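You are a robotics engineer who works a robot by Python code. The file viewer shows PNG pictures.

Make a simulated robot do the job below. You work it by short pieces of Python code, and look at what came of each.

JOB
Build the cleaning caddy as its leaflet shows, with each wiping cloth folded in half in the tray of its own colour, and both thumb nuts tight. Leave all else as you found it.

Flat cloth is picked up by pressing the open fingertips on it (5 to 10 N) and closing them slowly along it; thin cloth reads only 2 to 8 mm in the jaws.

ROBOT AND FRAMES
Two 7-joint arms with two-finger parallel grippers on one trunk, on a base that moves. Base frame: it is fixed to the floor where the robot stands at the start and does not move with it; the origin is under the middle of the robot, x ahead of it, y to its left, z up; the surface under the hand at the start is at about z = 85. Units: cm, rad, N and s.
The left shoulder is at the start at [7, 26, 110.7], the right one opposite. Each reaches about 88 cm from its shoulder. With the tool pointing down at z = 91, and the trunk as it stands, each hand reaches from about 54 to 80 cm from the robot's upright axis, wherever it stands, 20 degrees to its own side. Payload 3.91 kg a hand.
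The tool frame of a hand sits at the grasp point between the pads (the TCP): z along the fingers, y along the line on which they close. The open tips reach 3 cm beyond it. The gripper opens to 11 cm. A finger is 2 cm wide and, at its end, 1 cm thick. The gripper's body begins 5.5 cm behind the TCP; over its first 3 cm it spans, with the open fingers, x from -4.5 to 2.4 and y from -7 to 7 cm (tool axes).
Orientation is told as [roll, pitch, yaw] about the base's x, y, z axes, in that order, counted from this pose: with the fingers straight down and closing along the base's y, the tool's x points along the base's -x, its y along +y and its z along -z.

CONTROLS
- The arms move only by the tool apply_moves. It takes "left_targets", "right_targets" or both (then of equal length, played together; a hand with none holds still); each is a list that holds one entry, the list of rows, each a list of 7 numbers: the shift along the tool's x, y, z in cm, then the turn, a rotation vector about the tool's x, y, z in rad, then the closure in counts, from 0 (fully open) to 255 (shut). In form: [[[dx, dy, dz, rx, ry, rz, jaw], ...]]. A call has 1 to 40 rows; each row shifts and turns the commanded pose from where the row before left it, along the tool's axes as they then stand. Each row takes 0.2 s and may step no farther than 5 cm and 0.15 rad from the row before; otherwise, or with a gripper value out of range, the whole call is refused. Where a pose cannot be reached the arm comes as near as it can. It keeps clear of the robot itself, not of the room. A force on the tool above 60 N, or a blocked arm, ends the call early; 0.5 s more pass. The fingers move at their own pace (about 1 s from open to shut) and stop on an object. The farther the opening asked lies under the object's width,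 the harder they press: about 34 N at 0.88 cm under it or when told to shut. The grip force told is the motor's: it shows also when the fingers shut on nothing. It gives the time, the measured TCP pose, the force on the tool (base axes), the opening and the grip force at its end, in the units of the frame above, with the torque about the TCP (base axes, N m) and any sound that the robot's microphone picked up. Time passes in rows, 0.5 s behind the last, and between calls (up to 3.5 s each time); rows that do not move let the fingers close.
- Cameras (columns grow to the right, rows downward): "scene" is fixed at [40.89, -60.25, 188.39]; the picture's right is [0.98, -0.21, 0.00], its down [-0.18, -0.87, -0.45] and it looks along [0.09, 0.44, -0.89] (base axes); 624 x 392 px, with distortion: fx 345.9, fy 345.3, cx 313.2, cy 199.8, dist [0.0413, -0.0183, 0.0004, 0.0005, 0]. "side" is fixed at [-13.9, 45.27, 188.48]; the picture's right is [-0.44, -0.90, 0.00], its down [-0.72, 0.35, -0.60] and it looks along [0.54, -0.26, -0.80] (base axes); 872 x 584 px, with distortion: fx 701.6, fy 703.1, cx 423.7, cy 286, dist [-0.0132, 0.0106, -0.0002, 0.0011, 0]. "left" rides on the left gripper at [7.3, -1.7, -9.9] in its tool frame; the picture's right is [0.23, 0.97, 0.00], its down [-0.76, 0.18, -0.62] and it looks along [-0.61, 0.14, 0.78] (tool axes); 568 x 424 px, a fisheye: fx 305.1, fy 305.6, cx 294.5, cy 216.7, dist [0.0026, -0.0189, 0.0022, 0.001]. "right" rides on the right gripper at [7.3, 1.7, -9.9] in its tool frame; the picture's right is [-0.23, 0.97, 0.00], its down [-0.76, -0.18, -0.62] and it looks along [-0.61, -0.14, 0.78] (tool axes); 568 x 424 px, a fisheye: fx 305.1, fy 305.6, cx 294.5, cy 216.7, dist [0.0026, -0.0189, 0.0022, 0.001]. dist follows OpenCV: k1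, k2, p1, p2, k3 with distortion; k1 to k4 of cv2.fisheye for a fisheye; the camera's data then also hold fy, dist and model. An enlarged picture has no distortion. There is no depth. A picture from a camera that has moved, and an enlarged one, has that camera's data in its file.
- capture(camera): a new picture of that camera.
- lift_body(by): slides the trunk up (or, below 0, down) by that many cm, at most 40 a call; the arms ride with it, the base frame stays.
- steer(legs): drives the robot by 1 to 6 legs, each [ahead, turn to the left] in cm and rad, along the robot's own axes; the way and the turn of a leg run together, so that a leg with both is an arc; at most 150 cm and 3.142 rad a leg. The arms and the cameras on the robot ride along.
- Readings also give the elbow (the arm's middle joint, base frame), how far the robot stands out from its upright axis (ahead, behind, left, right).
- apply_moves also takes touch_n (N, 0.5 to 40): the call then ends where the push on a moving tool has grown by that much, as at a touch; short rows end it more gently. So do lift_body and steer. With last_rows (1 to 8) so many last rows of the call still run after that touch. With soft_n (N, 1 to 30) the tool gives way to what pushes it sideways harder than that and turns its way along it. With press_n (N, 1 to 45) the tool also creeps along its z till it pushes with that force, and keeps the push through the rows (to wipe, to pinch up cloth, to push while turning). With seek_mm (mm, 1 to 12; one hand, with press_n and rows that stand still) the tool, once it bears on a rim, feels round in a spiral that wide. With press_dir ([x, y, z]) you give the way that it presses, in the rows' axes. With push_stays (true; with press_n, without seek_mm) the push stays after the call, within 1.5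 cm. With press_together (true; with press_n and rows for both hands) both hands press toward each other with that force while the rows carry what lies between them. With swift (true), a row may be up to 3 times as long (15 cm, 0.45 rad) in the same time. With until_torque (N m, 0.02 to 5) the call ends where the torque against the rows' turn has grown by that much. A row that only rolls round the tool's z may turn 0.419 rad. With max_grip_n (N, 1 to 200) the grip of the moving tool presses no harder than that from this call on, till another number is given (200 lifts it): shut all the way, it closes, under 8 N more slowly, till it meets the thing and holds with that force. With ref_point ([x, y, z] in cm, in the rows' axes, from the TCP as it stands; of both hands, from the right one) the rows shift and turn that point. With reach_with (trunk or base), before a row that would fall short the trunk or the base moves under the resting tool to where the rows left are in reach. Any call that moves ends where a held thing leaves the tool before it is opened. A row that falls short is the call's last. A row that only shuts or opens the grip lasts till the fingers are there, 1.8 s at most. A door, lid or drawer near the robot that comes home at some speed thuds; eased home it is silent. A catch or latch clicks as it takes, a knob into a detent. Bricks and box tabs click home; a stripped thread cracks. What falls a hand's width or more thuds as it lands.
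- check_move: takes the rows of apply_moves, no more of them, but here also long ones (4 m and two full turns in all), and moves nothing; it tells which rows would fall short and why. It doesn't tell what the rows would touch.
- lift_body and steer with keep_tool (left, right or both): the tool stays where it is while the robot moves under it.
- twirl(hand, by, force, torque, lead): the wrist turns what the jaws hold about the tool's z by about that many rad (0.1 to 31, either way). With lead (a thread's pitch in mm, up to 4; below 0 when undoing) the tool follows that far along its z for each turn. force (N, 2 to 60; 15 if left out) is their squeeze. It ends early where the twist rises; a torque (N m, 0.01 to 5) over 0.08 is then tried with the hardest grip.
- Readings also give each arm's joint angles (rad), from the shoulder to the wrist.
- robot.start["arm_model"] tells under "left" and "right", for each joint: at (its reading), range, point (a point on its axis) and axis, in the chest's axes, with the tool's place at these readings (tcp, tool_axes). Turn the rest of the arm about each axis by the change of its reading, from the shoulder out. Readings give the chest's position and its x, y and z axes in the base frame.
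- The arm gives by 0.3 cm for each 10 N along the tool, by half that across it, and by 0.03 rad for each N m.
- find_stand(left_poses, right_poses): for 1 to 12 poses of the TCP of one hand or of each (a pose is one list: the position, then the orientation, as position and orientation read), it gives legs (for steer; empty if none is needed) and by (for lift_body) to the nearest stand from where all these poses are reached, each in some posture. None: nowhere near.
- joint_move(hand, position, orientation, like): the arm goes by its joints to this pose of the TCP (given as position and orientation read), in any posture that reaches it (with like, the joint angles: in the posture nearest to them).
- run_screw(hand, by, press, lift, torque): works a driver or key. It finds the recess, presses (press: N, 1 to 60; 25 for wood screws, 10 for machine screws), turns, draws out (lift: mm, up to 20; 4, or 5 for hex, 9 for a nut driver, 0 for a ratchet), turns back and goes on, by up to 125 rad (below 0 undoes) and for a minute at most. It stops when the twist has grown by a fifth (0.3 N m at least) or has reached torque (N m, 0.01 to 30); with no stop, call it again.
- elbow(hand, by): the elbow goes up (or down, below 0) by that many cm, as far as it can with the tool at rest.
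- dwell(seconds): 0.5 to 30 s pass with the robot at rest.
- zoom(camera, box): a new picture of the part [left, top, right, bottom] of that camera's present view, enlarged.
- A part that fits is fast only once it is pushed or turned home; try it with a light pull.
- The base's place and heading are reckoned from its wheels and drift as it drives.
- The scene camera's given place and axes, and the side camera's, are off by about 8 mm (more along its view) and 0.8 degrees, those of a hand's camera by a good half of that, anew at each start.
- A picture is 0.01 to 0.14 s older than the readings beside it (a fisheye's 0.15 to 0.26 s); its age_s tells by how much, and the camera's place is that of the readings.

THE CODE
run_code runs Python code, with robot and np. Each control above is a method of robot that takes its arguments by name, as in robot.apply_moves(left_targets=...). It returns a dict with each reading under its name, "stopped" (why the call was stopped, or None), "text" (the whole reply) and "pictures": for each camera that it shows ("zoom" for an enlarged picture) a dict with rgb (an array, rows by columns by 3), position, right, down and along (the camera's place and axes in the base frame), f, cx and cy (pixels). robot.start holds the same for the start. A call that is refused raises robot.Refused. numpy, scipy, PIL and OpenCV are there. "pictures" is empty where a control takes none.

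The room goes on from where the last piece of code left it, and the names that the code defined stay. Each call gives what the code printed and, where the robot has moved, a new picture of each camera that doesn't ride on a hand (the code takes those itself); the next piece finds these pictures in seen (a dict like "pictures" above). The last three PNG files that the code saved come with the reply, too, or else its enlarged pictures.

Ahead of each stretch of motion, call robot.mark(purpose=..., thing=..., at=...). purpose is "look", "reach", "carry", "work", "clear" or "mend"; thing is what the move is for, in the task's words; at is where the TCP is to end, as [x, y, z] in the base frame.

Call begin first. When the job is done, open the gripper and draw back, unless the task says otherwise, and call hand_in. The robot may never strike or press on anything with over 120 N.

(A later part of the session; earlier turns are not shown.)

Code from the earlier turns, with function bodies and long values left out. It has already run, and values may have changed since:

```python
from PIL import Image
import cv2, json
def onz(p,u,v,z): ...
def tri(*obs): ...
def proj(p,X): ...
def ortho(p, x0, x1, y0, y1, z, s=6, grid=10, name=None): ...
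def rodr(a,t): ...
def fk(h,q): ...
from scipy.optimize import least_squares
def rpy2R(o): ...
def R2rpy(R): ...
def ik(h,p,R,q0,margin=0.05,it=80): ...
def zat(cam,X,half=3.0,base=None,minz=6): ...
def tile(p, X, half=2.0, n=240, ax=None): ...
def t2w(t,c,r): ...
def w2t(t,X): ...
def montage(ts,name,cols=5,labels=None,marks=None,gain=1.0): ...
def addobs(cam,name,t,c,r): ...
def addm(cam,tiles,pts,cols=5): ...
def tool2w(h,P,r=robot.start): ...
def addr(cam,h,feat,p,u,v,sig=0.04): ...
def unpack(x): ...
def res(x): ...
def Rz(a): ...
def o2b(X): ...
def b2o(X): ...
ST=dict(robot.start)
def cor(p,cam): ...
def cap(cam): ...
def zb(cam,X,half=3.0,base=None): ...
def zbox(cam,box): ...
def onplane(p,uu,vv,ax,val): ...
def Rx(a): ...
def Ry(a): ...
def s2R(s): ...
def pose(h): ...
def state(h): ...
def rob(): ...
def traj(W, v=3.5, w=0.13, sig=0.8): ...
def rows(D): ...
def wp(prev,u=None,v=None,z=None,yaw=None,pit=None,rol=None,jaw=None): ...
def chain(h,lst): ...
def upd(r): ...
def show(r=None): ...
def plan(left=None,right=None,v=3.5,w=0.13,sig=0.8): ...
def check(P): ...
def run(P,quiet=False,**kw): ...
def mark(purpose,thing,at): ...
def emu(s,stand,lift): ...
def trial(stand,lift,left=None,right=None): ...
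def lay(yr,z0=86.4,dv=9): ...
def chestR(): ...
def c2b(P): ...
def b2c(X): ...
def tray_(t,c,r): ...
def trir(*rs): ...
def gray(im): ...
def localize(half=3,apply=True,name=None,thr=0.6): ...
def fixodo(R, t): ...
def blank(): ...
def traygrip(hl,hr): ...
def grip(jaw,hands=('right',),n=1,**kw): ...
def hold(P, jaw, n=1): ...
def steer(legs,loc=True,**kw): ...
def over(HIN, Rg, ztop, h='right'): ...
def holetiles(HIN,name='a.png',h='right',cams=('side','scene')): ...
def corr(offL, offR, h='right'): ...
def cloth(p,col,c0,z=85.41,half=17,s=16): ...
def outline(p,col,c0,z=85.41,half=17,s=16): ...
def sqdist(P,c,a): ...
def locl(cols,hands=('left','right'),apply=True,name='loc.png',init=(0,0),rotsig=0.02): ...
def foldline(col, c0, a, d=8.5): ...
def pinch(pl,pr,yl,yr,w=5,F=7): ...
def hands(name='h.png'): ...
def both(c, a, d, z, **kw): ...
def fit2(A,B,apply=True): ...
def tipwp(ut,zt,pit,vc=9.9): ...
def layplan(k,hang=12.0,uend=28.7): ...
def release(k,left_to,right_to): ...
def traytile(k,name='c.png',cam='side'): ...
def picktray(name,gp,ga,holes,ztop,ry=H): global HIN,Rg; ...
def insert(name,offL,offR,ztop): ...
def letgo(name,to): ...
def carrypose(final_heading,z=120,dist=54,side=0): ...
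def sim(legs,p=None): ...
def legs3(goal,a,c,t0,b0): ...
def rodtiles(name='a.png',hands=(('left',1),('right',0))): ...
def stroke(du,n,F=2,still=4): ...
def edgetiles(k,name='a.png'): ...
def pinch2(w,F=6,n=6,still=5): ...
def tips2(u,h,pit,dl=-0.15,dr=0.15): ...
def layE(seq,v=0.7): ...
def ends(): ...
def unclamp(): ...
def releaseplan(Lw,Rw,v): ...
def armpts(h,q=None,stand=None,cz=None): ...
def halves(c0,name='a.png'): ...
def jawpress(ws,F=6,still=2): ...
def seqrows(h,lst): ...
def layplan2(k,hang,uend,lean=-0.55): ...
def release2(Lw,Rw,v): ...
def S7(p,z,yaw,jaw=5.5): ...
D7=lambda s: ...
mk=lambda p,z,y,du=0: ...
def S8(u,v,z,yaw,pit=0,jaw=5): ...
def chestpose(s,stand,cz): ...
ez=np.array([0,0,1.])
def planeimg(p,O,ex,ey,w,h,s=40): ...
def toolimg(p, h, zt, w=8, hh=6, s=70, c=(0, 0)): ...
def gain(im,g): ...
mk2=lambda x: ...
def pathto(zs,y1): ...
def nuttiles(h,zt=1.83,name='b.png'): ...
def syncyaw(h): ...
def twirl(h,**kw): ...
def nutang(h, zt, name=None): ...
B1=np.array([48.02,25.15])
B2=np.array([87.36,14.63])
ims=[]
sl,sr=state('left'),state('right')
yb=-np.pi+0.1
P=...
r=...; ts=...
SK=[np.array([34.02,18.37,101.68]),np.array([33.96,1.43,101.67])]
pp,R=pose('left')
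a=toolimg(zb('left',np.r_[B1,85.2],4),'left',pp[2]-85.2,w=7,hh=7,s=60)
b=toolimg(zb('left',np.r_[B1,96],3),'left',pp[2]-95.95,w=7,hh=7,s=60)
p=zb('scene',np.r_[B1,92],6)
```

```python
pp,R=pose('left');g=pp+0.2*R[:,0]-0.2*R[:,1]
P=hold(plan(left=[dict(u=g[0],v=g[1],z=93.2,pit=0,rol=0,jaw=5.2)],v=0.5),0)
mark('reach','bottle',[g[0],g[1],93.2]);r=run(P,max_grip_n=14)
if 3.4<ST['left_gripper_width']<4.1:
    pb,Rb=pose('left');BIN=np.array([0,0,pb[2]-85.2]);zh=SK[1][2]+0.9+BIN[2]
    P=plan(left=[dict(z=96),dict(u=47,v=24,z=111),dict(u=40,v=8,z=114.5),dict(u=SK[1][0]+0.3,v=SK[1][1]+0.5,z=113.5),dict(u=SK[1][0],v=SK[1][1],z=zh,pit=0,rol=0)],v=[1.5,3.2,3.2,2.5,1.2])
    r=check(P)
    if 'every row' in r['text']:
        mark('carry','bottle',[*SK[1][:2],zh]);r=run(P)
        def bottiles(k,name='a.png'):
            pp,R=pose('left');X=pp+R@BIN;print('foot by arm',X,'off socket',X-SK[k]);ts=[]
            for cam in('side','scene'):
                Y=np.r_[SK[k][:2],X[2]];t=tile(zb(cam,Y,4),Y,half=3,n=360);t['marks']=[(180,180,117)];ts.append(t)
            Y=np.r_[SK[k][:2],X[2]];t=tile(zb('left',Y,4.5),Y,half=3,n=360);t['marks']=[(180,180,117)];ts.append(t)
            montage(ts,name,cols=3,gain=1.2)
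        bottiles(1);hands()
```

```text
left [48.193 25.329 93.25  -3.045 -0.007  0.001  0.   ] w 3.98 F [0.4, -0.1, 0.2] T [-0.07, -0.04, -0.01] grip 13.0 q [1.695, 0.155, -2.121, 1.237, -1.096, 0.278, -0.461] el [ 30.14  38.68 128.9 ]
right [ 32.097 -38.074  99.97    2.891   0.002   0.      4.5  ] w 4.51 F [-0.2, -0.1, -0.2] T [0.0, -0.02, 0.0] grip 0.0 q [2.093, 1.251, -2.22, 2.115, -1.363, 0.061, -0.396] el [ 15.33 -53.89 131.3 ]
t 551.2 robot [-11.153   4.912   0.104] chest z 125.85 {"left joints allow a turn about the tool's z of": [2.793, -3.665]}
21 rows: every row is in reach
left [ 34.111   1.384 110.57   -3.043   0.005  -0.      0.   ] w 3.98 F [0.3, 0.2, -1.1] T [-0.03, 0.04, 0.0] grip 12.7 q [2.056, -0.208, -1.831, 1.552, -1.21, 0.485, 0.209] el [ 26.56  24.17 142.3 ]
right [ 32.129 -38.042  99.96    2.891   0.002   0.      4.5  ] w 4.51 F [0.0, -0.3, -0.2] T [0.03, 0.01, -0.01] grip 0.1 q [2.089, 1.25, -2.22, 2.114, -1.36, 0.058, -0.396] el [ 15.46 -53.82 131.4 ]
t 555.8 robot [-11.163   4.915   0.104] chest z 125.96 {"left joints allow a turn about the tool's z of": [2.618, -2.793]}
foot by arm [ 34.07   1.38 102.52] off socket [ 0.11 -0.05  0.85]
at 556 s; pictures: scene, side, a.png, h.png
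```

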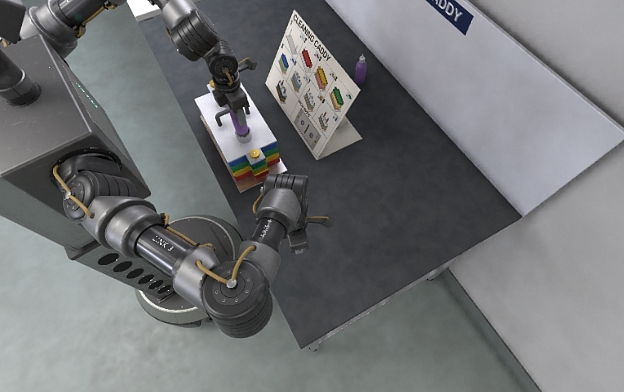

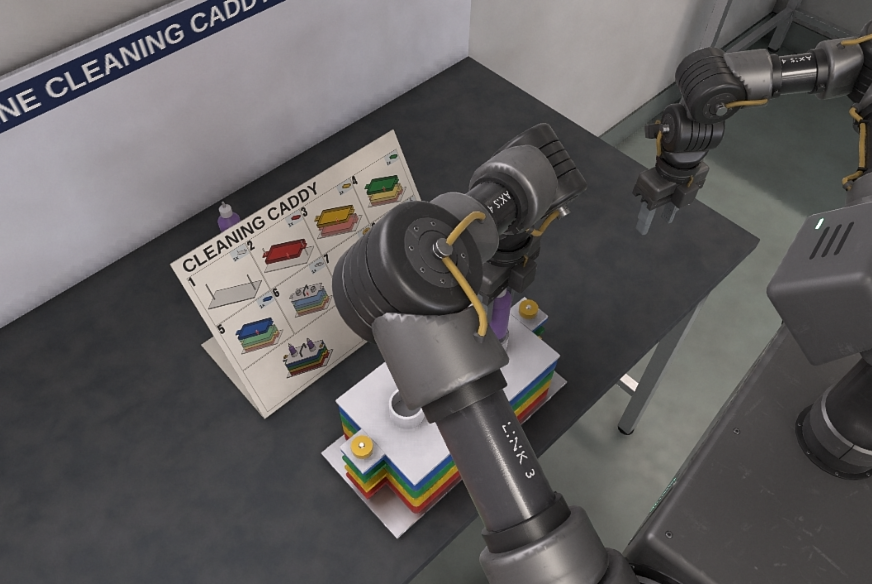

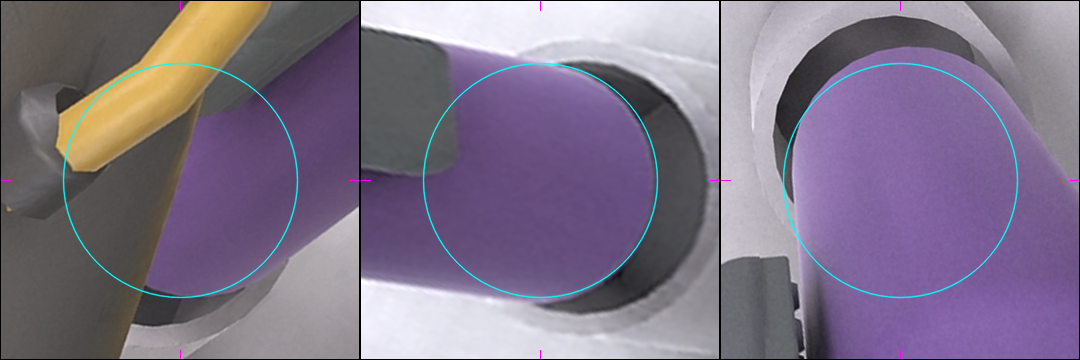

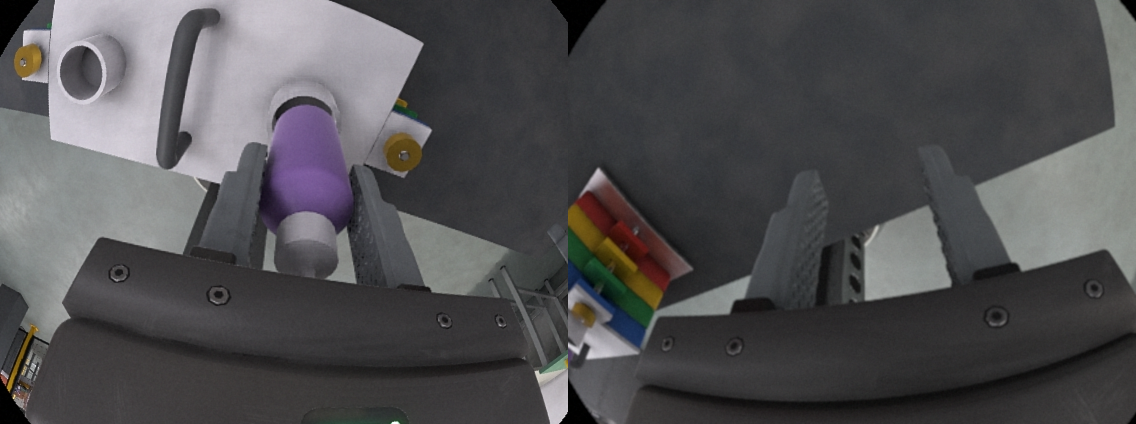

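```python
def seatbottle(k,d=(0,0)):
    s=state('left');pp,R=pose('left');ze=98.68+(pp[2]-(pp+R@BIN)[2])
    mark('carry','bottle',[s[0],s[1],ze])
    r=run(plan(left=[dict(u=s[0]+d[0],v=s[1]+d[1],z=s[2]-0.3),dict(z=s[2]-1.3),dict(z=ze+0.4),dict(z=ze-0.5)],v=[0.35,0.45,1.2,0.25],sig=0.3),touch_n=3.5)
    print('expected',ze);return abs(state('left')[2]-ze)<0.35
ok=seatbottle(1);print(ok)
p=zb('scene',[34,3,104],8);Image.fromarray(p['rgb']).save('a.png')
```

```text
STOPPED: stopped in row 10 (left hand): the force on the tool changed by as much as was asked; the commanded pose now lies on the row's line, as far along as the tool got
left [ 34.086   1.403 106.68   -3.043   0.005  -0.      0.   ] w 3.95 F [-0.3, 0.4, -0.8] T [-0.06, -0.04, -0.01] grip 11.4 q [1.981, -0.216, -1.864, 1.567, -1.183, 0.407, 0.225] el [ 27.68  24.02 139.7 ]
right [ 32.135 -38.054  99.95    2.891   0.002   0.      4.5  ] w 4.51 F [0.0, -0.1, -0.4] T [0.01, 0.02, -0.01] grip 0.0 q [2.089, 1.25, -2.22, 2.114, -1.36, 0.058, -0.396] el [ 15.46 -53.82 131.4 ]
t 558.7 robot [-11.153   4.912   0.104] chest z 125.96 {"left joints allow a turn about the tool's z of": [2.618, -2.793], 'stopped in row 10 (left hand)': "the force on the tool changed by as much as was asked; the commanded pose now lies on the row's line, as far along as the tool got"}
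expected 106.7298993752096
True
at 559 s; pictures: scene, side, a.png
```

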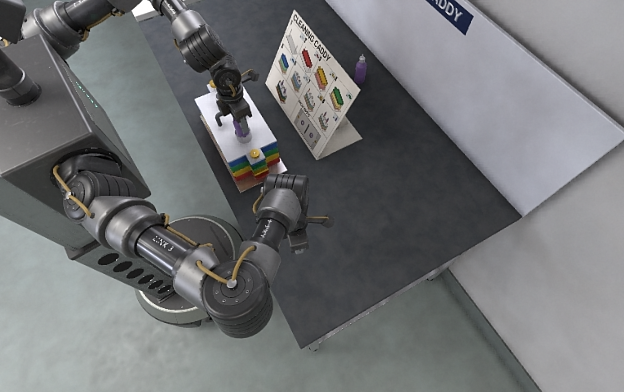

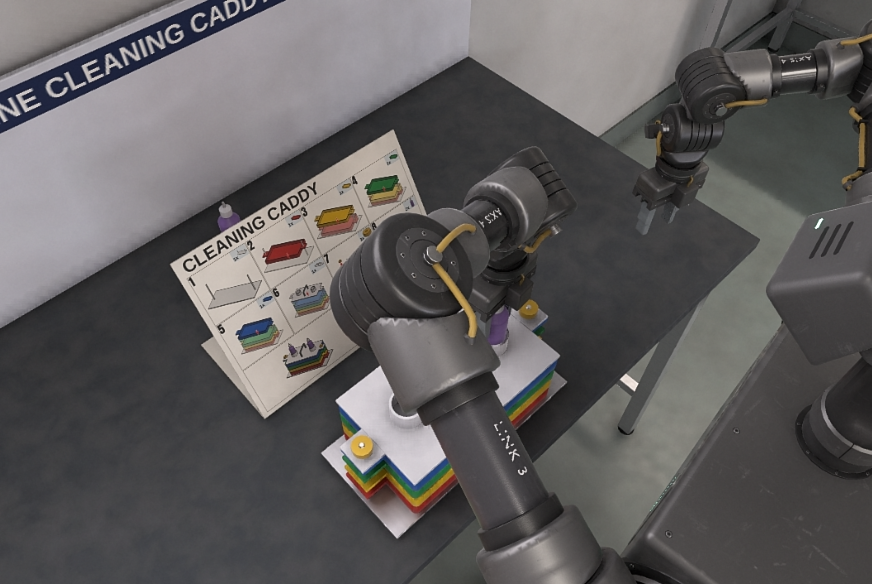

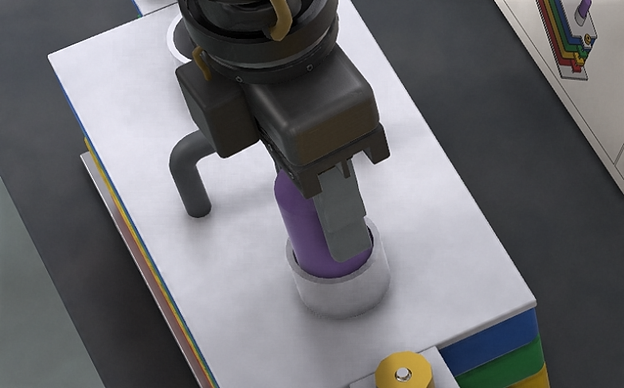

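```python
r0=rob();mk2=lambda x:[[7,x[0]],[x[1],0]]
s_=least_squares(lambda x:(sim(mk2(x))-[10,2.5,0])[:2],[-0.25,14]);legsC=mk2(s_.x);standC=sim(legsC);print(legsC,standC)
pb=-0.33;yb2=-np.pi
Lp=S8(82,15,119,yb2,pb,6.5)
r=trial(standC,15,left=[S8(60,-5,118,yb2,0,6.5),Lp,S8(87.36,14.63,102,yb2,pb),S8(87.36,14.63,93.2,yb2,pb),S8(89.5,14.63,93.2,yb2,pb),S8(86,14.63,110,yb2,pb),S8(82,15,124,yb2,pb)])
eL=emu(Lp,standC,15);print(eL)
p_,R_=chestpose(S8(87.36,14.63,93.2,yb2,pb),standC,125.8);q,ok=ik('left',p_,R_,[1.695,0.15,-2.121,1.232,-1.101,0.29,-0.456]);A=armpts('left',q,standC,125.8);print(ok,q.round(2));print(A.round(1))
f=(68.55-A[4][0])/(A[3][0]-A[4][0]);print('forearm at leaflet top',A[4]+f*(A[3]-A[4]))
```

```text
[[7, np.float64(-0.2600276315435094)], [np.float64(14.349443021237665), 0]] [10.    2.5  -0.16]
7 rows: every row is in reach
[ 55.21  35.5  119.22  -2.9   -0.32   0.08   6.5 ]
True [ 1.63  0.17 -2.23  0.83 -0.89  0.2  -0.6 ]
[[ 19.8  20.  125.8]
 [ 20.9  27.1 125.8]
 [ 32.3  27.3 126.4]
 [ 58.9  25.4 126. ]
 [ 77.5  13.8 118. ]
 [ 81.2  14.6 111.2]
 [ 83.   14.6 106. ]
 [ 87.4  14.6  93.2]]
forearm at leaflet top [ 68.55  19.36 121.84]
at 559 s; pictures: scene, side
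```

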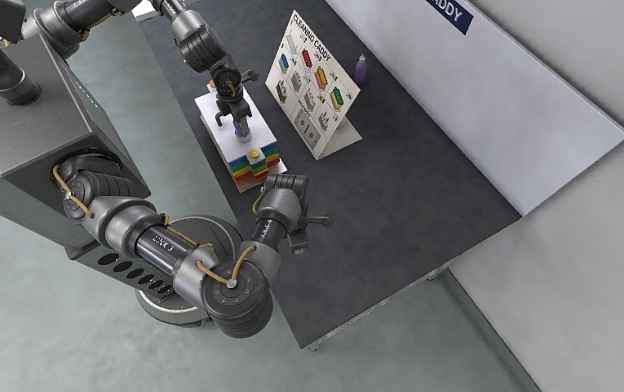

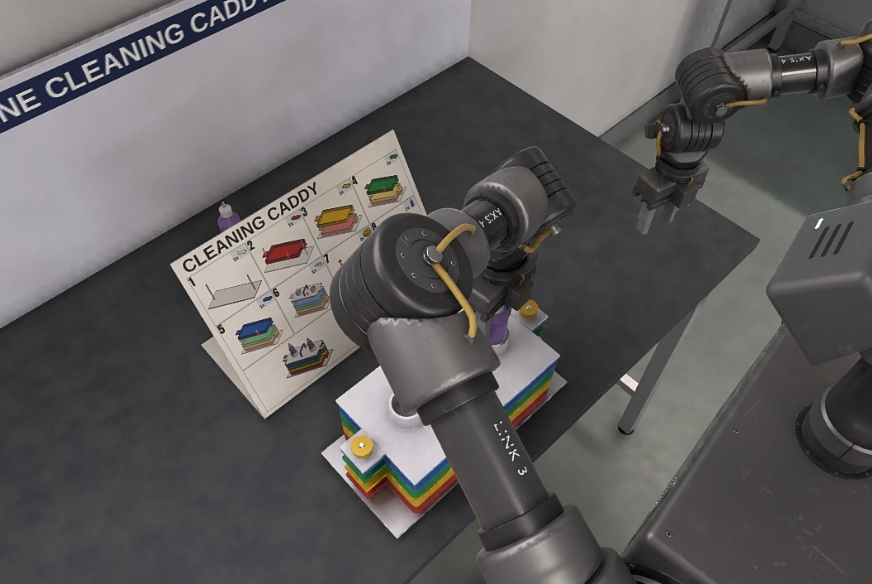

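```python
sl=state('left')
P=plan(left=[dict(z=116,jaw=6),dict(u=36,v=5,z=118.5),D7(eL)],v=[2.4,3,3.6])
D=P['left'];D[:,6]=np.maximum(D[:,6],6);P['left']=np.vstack([wp(sl,jaw=0),wp(sl,jaw=6),D[1:]])
r=check(P)
if 'every row' in r['text']:
    mark('clear','bottle',eL);r=run(P)
    if not r['stopped']:
        mark('reach','bottle',[82,15,119]);steer(legsC,loc=False);localize(name='loc.png');show()
        ts=[]
        for cam,X,rr in(('left',np.r_[B2,97.85],12),('left',np.r_[B2,85.2],117),('scene',np.r_[B2,97.85],12)):
            t=tile(zb(cam,X,4),X,half=3,n=360);t['marks']=[(180,180,rr)];ts.append(t)
        montage(ts,'a.png',cols=3,gain=1.3);hands()
```

```text
19 rows: every row is in reach
left [ 55.189  35.502 119.38   -2.897  -0.315   0.087   6.5  ] w 6.55 F [-0.2, 0.3, -0.4] T [-0.03, -0.04, -0.03] grip 0.0 q [2.166, 0.248, -2.243, 1.194, -1.14, 0.429, -0.48] el [ 24.08  41.71 145.3 ]
right [ 32.147 -38.016  99.97    2.891   0.002   0.      4.5  ] w 4.51 F [-0.1, -0.3, -0.1] T [0.03, 0.01, -0.01] grip 0.1 q [2.089, 1.25, -2.22, 2.114, -1.36, 0.058, -0.396] el [ 15.46 -53.82 131.4 ]
t 563.5 robot [-11.153   4.912   0.104] chest z 125.97 {"left joints allow a turn about the tool's z of": [2.618, -3.665]}
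left [ 82.683  13.912 119.21   -3.154  -0.328  -0.004   6.5  ] w 6.55 F [-0.1, 0.3, -0.4] T [-0.03, -0.03, -0.03] grip 0.0 q [2.164, 0.255, -2.238, 1.201, -1.138, 0.422, -0.475] el [ 54.18  28.53 145.2 ]
right [ 40.648 -50.694  99.9     2.619   0.003   0.002   4.5  ] w 4.51 F [0.3, 0.0, -0.3] T [-0.01, 0.04, 0.0] grip 0.2 q [2.089, 1.25, -2.218, 2.115, -1.36, 0.058, -0.396] el [ 20.13 -61.44 131.4 ]
t 566.2 robot [10.302  2.716 -0.169] chest z 125.96 {}
['side0 0.79', 'side2 0.79', 'side3 0.89', 'side1 0.87', 'scene0 0.80', 'scene2 0.91', 'scene3 0.79', 'scene1 0.30']
n 7 shift [-0.29  0.26] turn 0.0072 resid 0.052844627980953796
left [ 82.367  14.633 119.21   -3.148  -0.328  -0.002   6.5  ] w 6.55 F [-0.1, 0.3, -0.4] T [-0.03, -0.03, -0.03] grip 0.0 q [2.164, 0.255, -2.238, 1.201, -1.138, 0.422, -0.475] el [ 53.76  29.05 145.2 ]
right [ 40.796 -50.271  99.9     2.626   0.003   0.002   4.5  ] w 4.51 F [0.3, 0.0, -0.3] T [-0.01, 0.04, 0.0] grip 0.2 q [2.089, 1.25, -2.218, 2.115, -1.36, 0.058, -0.396] el [ 20.35 -61.17 131.4 ]
t 566.2 robot [10.069  2.92  -0.162] chest z 125.96 {}
at 566 s; pictures: scene, side, loc.png, a.png, h.png
```

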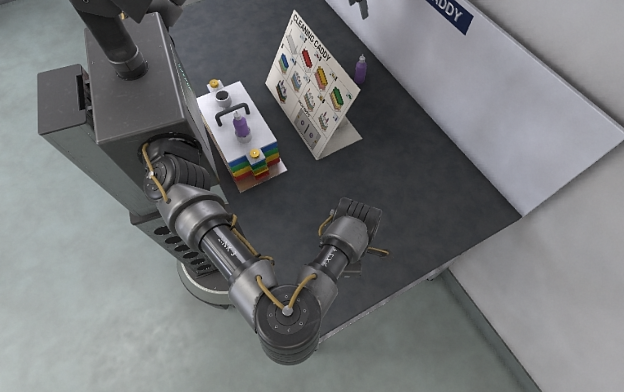

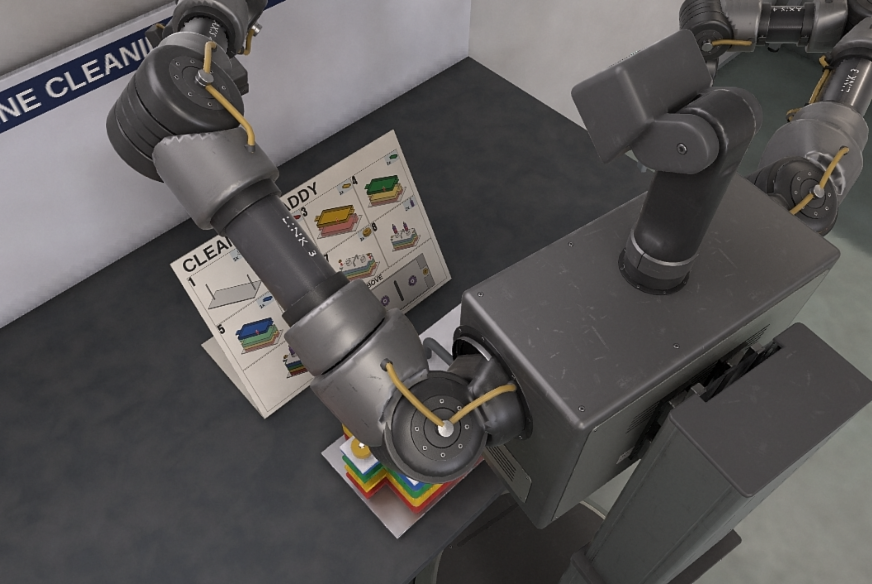

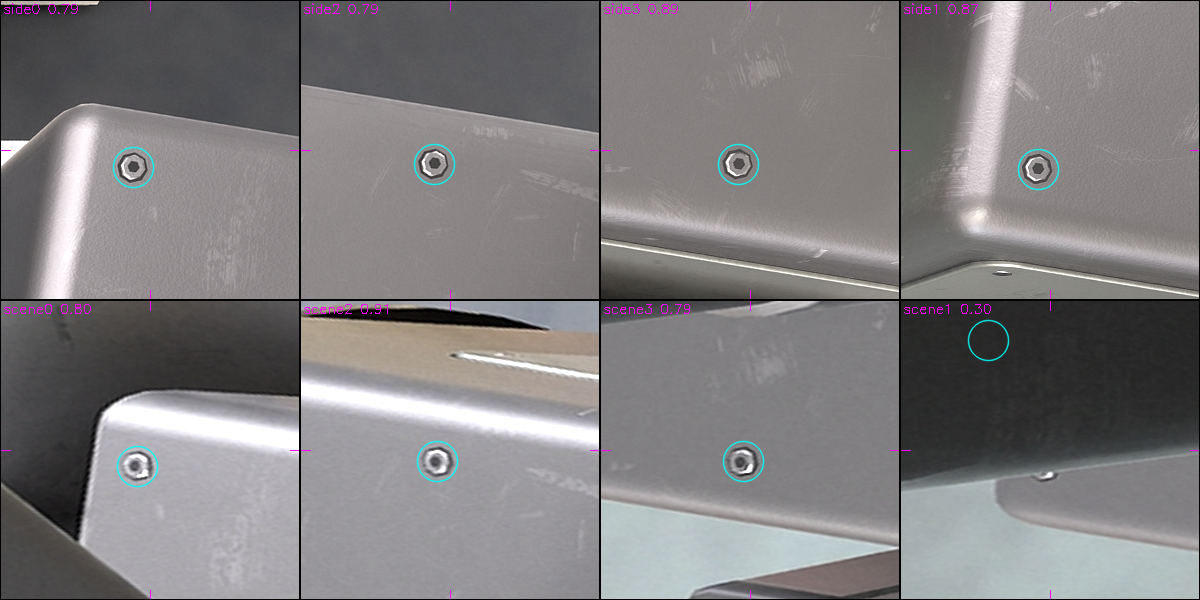

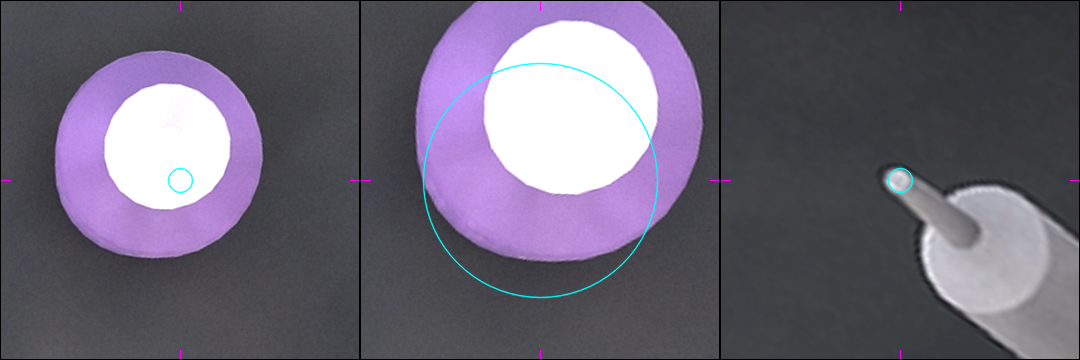

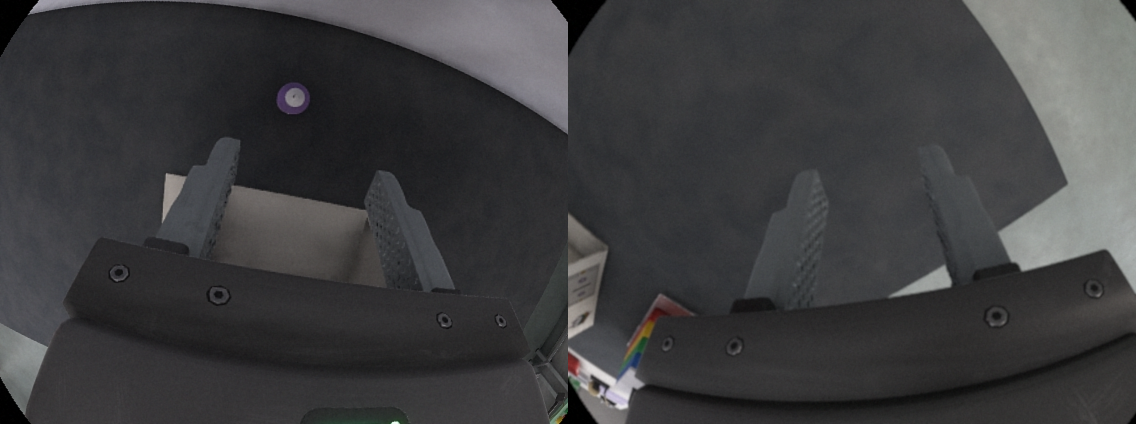

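```python
P=plan(left=[dict(u=86,v=14.75,z=106,yaw=yb2,pit=pb,rol=0),dict(u=87.05,z=98),dict(z=93.2)],v=[3.2,2.6,1.6])
r=check(P)
if 'every row' in r['text']:
    mark('reach','bottle',[87.05,14.75,93.2]);r=run(P)
    ts=[]
    for cam,X,rr in(('left',np.r_[B2,95.95],65),('left',np.r_[B2,85.2],117),('scene',np.r_[B2,85.2],117)):
        t=tile(zb(cam,X,4),X,half=3,n=360);t['marks']=[(180,180,rr)];ts.append(t)
    montage(ts,'a.png',cols=3,gain=1.3);hands()
    p=zb('scene',np.r_[B2,93],7);Image.fromarray(p['rgb']).save('b.png')
```

```text
13 rows: every row is in reach
left [86.917 14.75  93.29  -3.139 -0.333 -0.001  6.5  ] w 6.55 F [0.1, 0.3, -0.2] T [-0.04, 0.01, -0.02] grip 0.0 q [1.632, 0.209, -2.197, 0.888, -0.902, 0.148, -0.588] el [ 59.11  26.4  126.4 ]
right [ 40.612 -50.255  99.98    2.626   0.002   0.001   4.5  ] w 4.51 F [-0.2, -0.1, -0.2] T [0.01, -0.01, -0.01] grip 0.0 q [2.089, 1.25, -2.218, 2.115, -1.36, 0.058, -0.396] el [ 20.35 -61.17 131.4 ]
t 569.1 robot [10.047  2.917 -0.162] chest z 125.97 {"left joints allow a turn about the tool's z of": [2.618, -6.283]}
at 569 s; pictures: scene, side, a.png, h.png, b.png
```

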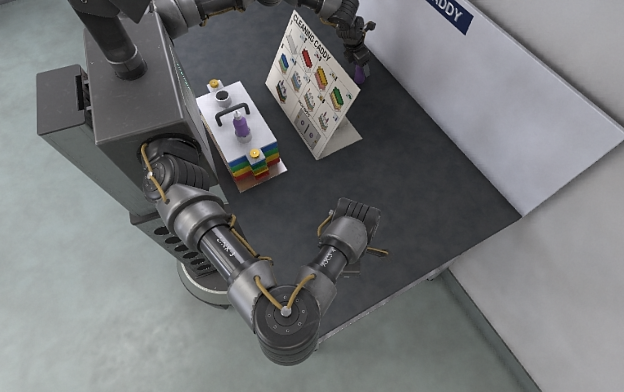

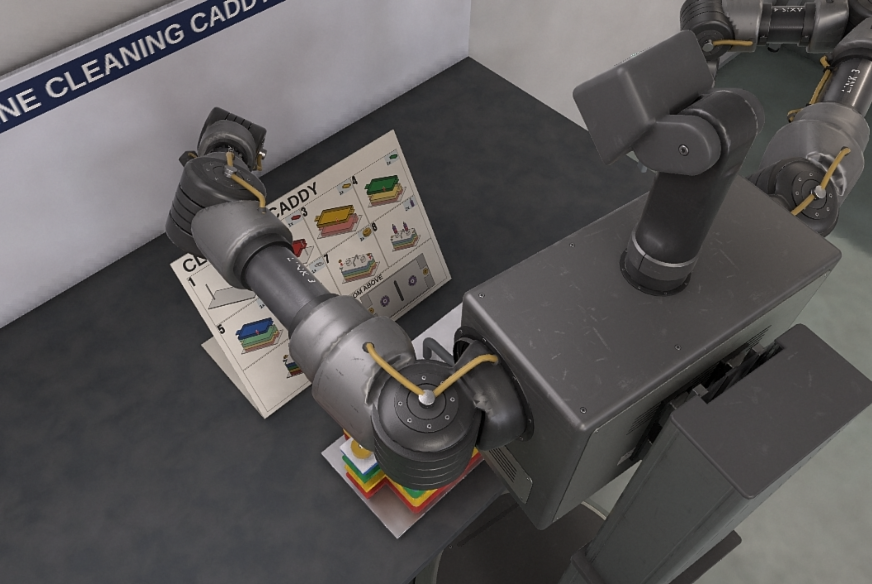

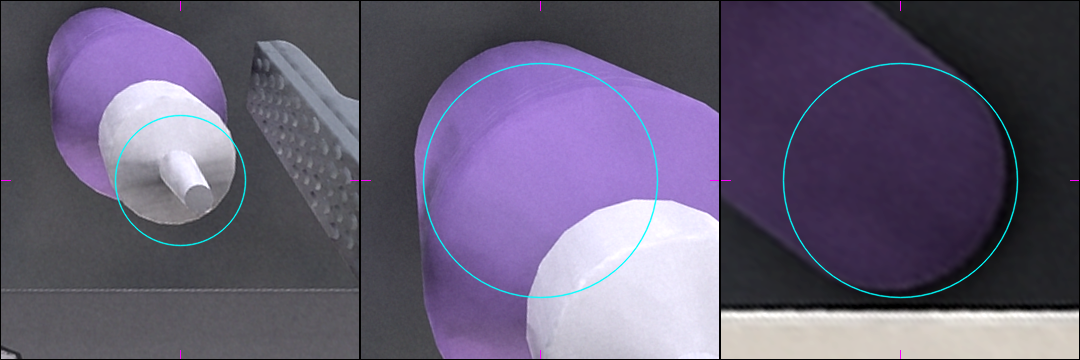

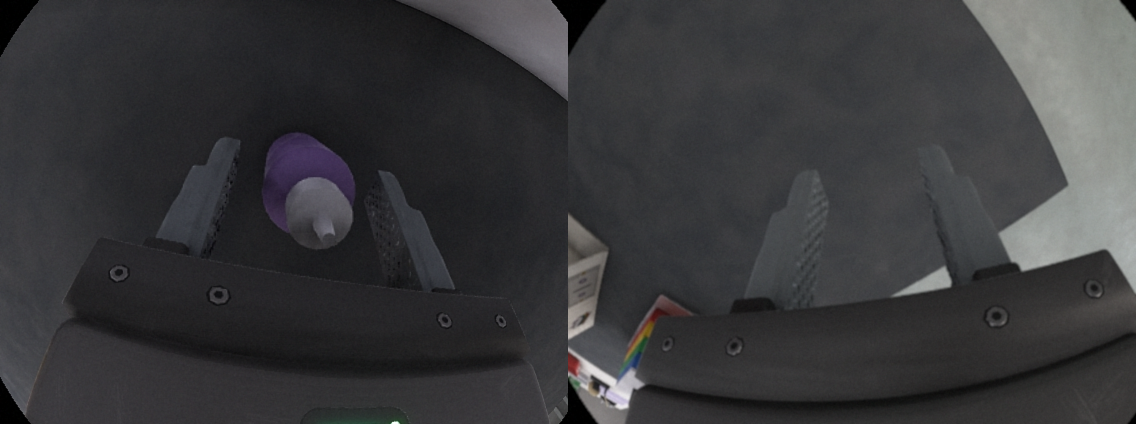

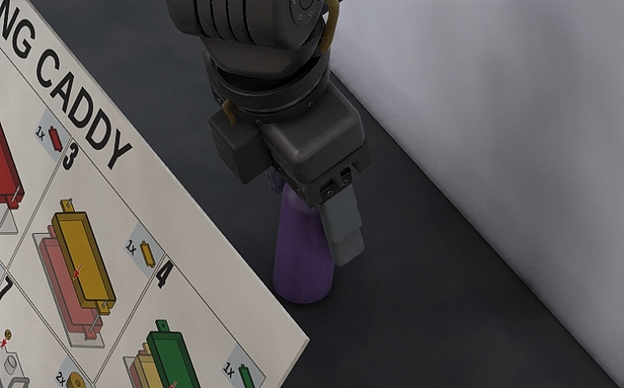

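```python
s=state('left')
P={'left':np.array([s,wp(s,v=s[1]+0.15,u=s[0]+0.1,jaw=5.2),wp(s,v=s[1]+0.15,u=s[0]+0.1,jaw=0)])}
mark('reach','bottle',[87.0,14.9,93.3]);r=run(P,max_grip_n=14)
if 3.4<ST['left_gripper_width']<4.1:
    pb_,Rb=pose('left');BIN=Rb.T@(np.array([87.5,pb_[1],85.2])-pb_);print(BIN)
    P=plan(left=[dict(z=96),dict(u=85,z=112),dict(u=80,v=15.5,z=124)],v=[1.5,3.2,3.2])
    r=check(P)
    if 'every row' in r['text']:
        mark('carry','bottle',[80,15.5,124]);r=run(P);hands()
```

```text
left [86.961 14.956 93.33  -3.139 -0.333 -0.003  0.   ] w 3.92 F [-0.4, 0.2, 0.3] T [-0.07, -0.01, -0.03] grip 12.0 q [1.632, 0.215, -2.197, 0.888, -0.901, 0.152, -0.592] el [ 59.05  26.53 126.5 ]
right [ 40.6   -50.261  99.97    2.626   0.002   0.001   4.5  ] w 4.51 F [-0.1, -0.3, -0.2] T [0.04, 0.0, 0.0] grip 0.1 q [2.089, 1.25, -2.218, 2.115, -1.36, 0.058, -0.396] el [ 20.35 -61.17 131.4 ]
t 571.3 robot [10.047  2.917 -0.162] chest z 125.97 {"left joints allow a turn about the tool's z of": [2.618, -6.283]}
[-2.15 -0.03  7.86]
14 rows: every row is in reach
left [ 80.082  15.433 124.02   -3.139  -0.333  -0.003   0.   ] w 3.92 F [0.0, 0.5, -1.3] T [-0.05, -0.01, -0.02] grip 12.2 q [2.238, 0.288, -2.154, 1.23, -1.26, 0.431, -0.506] el [ 52.19  30.39 147.4 ]
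right [ 40.64  -50.232  99.98    2.626   0.002   0.001   4.5  ] w 4.51 F [-0.2, -0.3, -0.1] T [0.04, -0.01, -0.01] grip 0.0 q [2.091, 1.25, -2.218, 2.115, -1.363, 0.059, -0.396] el [ 20.35 -61.17 131.4 ]
t 574.6 robot [10.047  2.917 -0.162] chest z 125.88 {"left joints allow a turn about the tool's z of": [2.618, -3.491]}
at 575 s; pictures: scene, side, h.png
```

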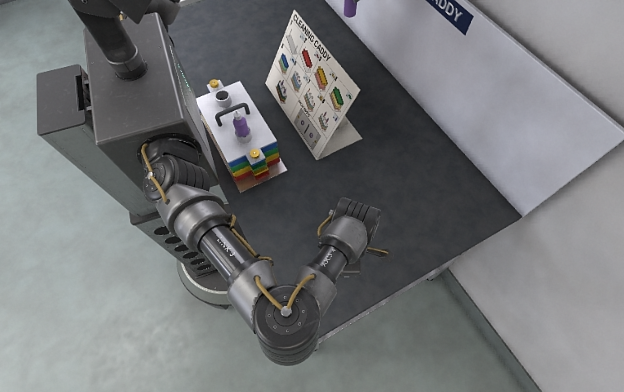

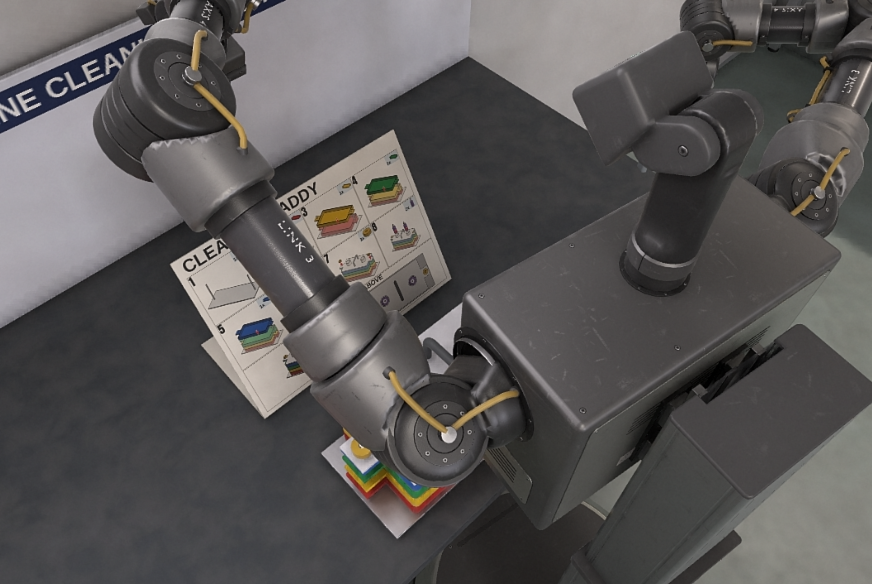

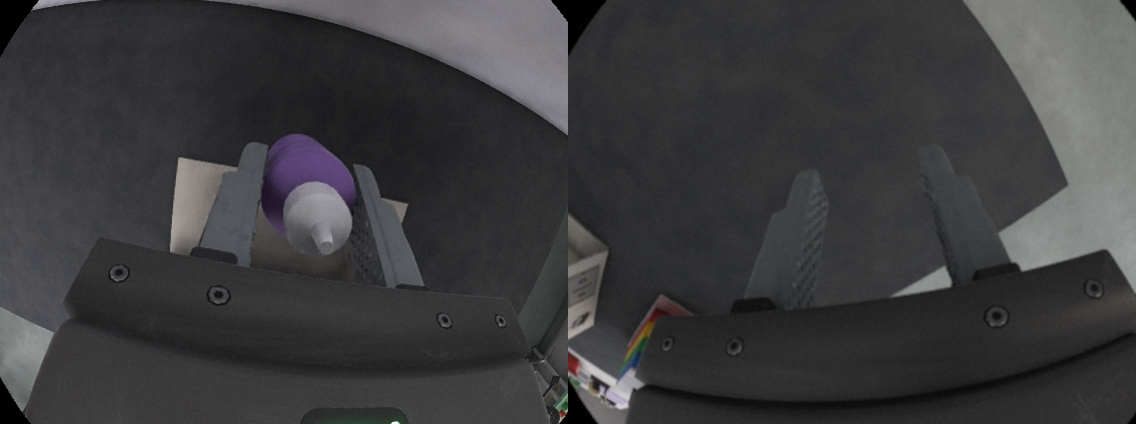

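```python
legs=[[-22.5,0]];st=sim(legs);s=state('left');pp,R=pose('left');dB=R@BIN;print(st,dB)
T=lambda z:S8(SK[0][0]-dB[0],SK[0][1]-dB[1],z-dB[2],s[3],s[4],0)
r=trial(st,15,left=[S8(58,19,124,s[3],s[4],0),T(107),T(102.6),T(98.7),T(109)])
if 'every row' in r['text']:
    mark('carry','bottle',[58,19,124]);steer(legs,loc=False);localize(name='loc.png');show()
    s=state('left');pp,R=pose('left');dB=R@BIN
    t1,t2=T(106.5),T(102.55)
    P=plan(left=[dict(u=t1[0]+2,v=t1[1],z=t1[2]),dict(u=t2[0],v=t2[1],z=t2[2]+1.6),dict(z=t2[2])],v=[3.2,1.8,1.0])
    r=check(P)
    if 'every row' in r['text']:
        mark('carry','bottle',t2);r=run(P);bottiles(0);hands()
        p=zb('scene',[34,16,105],7);Image.fromarray(p['rgb']).save('b.png')
```

```text
[-12.16   6.54  -0.16] [ 0.54  0.   -8.13]
5 rows: every row is in reach
left [ 57.01   19.6   123.91   -3.134  -0.33    0.005   0.   ] w 3.92 F [0.1, 0.2, -1.6] T [-0.03, 0.0, -0.02] grip 12.2 q [2.236, 0.286, -2.155, 1.229, -1.262, 0.433, -0.508] el [ 28.99  34.3  147.4 ]
right [ 17.986 -46.303  99.93    2.633   0.003   0.001   4.5  ] w 4.51 F [0.1, -0.2, 0.1] T [0.02, 0.03, 0.0] grip 0.1 q [2.091, 1.25, -2.218, 2.115, -1.361, 0.059, -0.396] el [ -2.35 -57.31 131.4 ]
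t 577.0 robot [-13.347   6.137  -0.152] chest z 125.88 {}
['side0 0.84', 'side2 0.84', 'scene0 0.73', 'scene2 0.82']
n 4 shift [ 0.14 -0.15] turn 0.0009 resid 0.07075476319895557
left [ 57.141  19.5   123.91   -3.133  -0.33    0.005   0.   ] w 3.92 F [0.1, 0.2, -1.6] T [-0.03, 0.0, -0.02] grip 12.2 q [2.236, 0.286, -2.155, 1.229, -1.262, 0.433, -0.508] el [ 29.11  34.18 147.4 ]
right [ 18.174 -46.438  99.93    2.634   0.003   0.001   4.5  ] w 4.51 F [0.1, -0.2, 0.1] T [0.02, 0.03, 0.0] grip 0.1 q [2.091, 1.25, -2.218, 2.115, -1.361, 0.059, -0.396] el [ -2.15 -57.46 131.4 ]
t 577.0 robot [-13.205   5.975  -0.151] chest z 125.88 {}
14 rows: every row is in reach
left [ 33.366  18.329 110.71   -3.133  -0.332   0.005   0.   ] w 3.92 F [0.0, 0.0, -1.4] T [0.0, -0.01, -0.01] grip 11.9 q [2.224, 0.412, -2.016, 2.398, -1.196, 0.0, 0.499] el [ 28.85  38.66 146.6 ]
right [ 18.085 -46.42   99.98    2.634   0.002   0.001   4.5  ] w 4.51 F [-0.2, -0.1, -0.2] T [0.01, -0.02, -0.01] grip 0.1 q [2.091, 1.25, -2.218, 2.115, -1.363, 0.059, -0.396] el [ -2.15 -57.46 131.3 ]
t 580.2 robot [-13.205   5.975  -0.151] chest z 125.86 {"left joints allow a turn about the tool's z of": [3.491, -2.443]}
foot by arm [ 33.9   18.38 102.58] off socket [-0.12  0.01  0.9 ]
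at 580 s; pictures: scene, side, a.png, h.png, b.png
```

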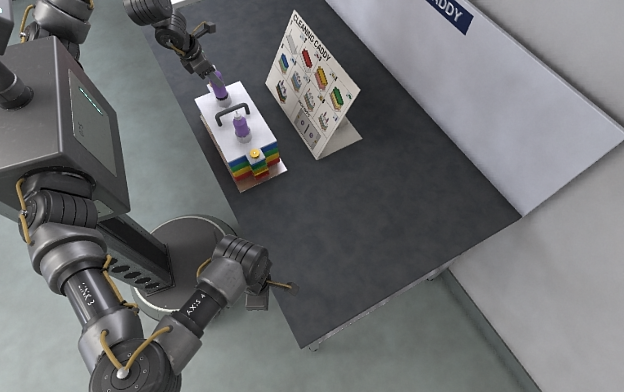

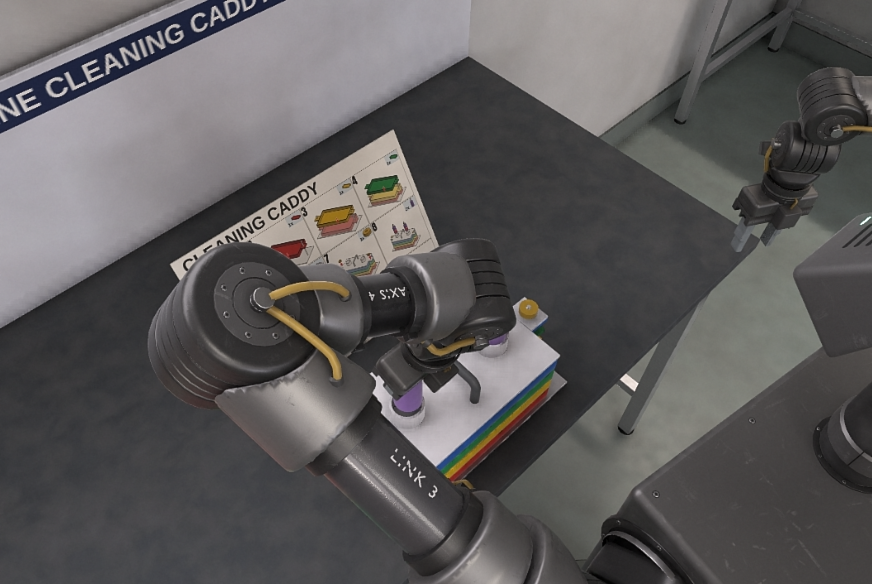

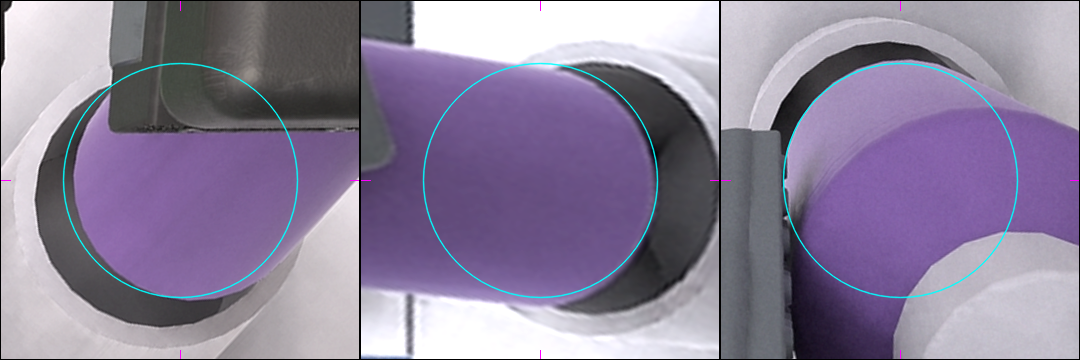

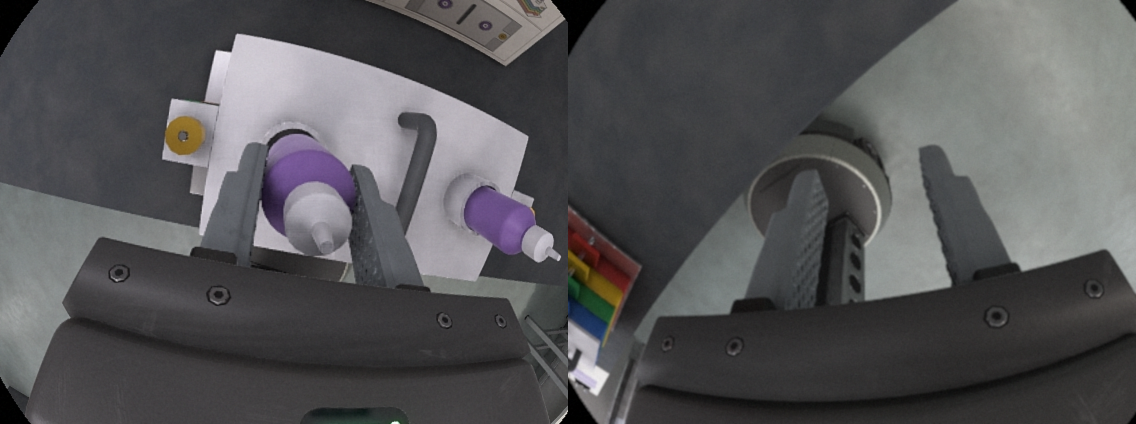

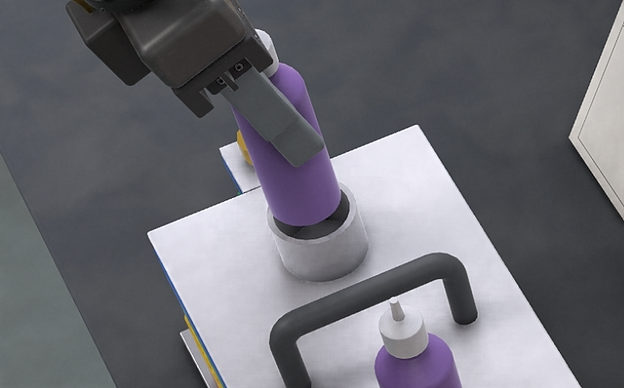

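```python
ok=seatbottle(0,(0.1,0.07));print(ok)
p=zb('scene',[34,12,104],9);Image.fromarray(p['rgb']).save('a.png')
```

```text
STOPPED: stopped in row 10 (left hand): the force on the tool changed by as much as was asked; the commanded pose now lies on the row's line, as far along as the tool got
left [ 33.523  18.395 106.79   -3.133  -0.332   0.005   0.   ] w 3.92 F [-0.2, 0.2, 0.0] T [-0.04, -0.01, -0.02] grip 11.6 q [2.131, 0.387, -2.066, 2.396, -1.185, -0.12, 0.513] el [ 30.83  37.62 143.8 ]
right [ 18.063 -46.424  99.97    2.634   0.002   0.001   4.5  ] w 4.51 F [0.0, -0.3, -0.1] T [0.04, 0.01, -0.01] grip 0.1 q [2.093, 1.25, -2.218, 2.115, -1.363, 0.061, -0.396] el [ -2.15 -57.46 131.3 ]
t 583.1 robot [-13.205   5.975  -0.151] chest z 125.82 {"left joints allow a turn about the tool's z of": [3.491, -2.443], 'stopped in row 10 (left hand)': "the force on the tool changed by as much as was asked; the commanded pose now lies on the row's line, as far along as the tool got"}
expected 106.81040919960415
True
at 583 s; pictures: scene, side, a.png
```

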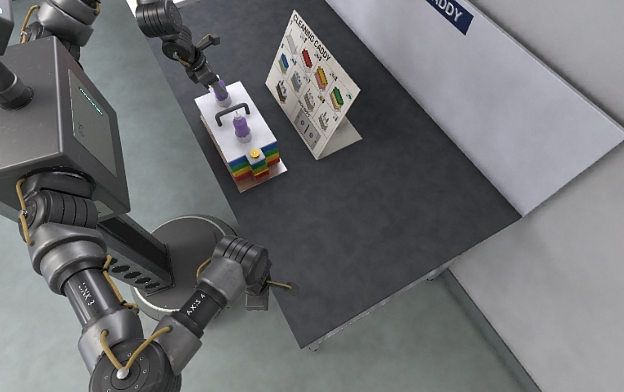

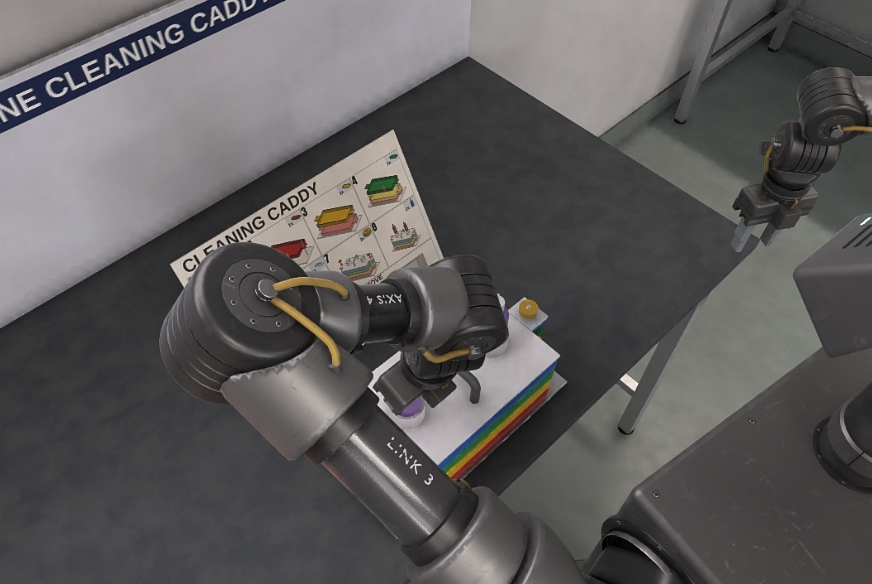

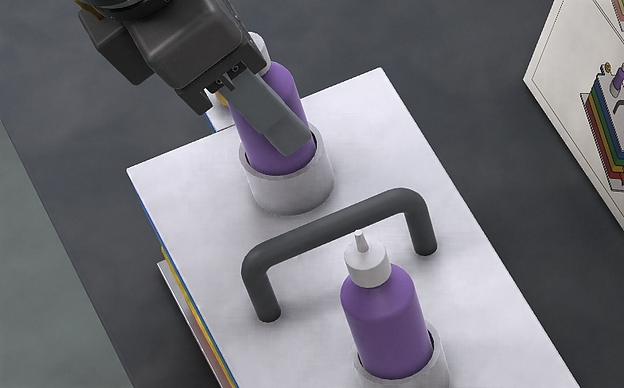

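```python
sl=state('left');sr=state('right')
P=plan(left=[dict(z=116,jaw=6.5),dict(u=34,v=24,z=118.5,jaw=8),dict(u=33,v=52,z=117,pit=-0.1,jaw=11)],right=[dict(jaw=4.5),dict(jaw=7),dict(jaw=11)],v=[2.4,3,3.6])
D=P['left'];D[:,6]=np.maximum(D[:,6],6.5);P['left']=np.vstack([wp(sl,jaw=0),wp(sl,jaw=6.5),D[1:]]);P['right']=np.vstack([sr,sr,P['right'][1:]])
r=check(P)
if 'every row' in r['text']:
    mark('clear','bottle',[33,52,117]);r=run(P,max_grip_n=200)
    p=zb('side',[34,10,98],17);Image.fromarray(p['rgb']).save('a.png')
    p=zb('scene',[34,9,99],14);Image.fromarray(p['rgb']).save('b.png')
    hands()
```

```text
18 rows: left hand would fall short: row 16, 17, 18 (row 16: joint 3, 5 at its end (1 is at the shoulder); short by 1.2 cm and 0.017 rad; another posture of the arm reaches the last pose; with reach_with the robot looks for a place from which the rows are in reach)
at 583 s; pictures: scene, side
```

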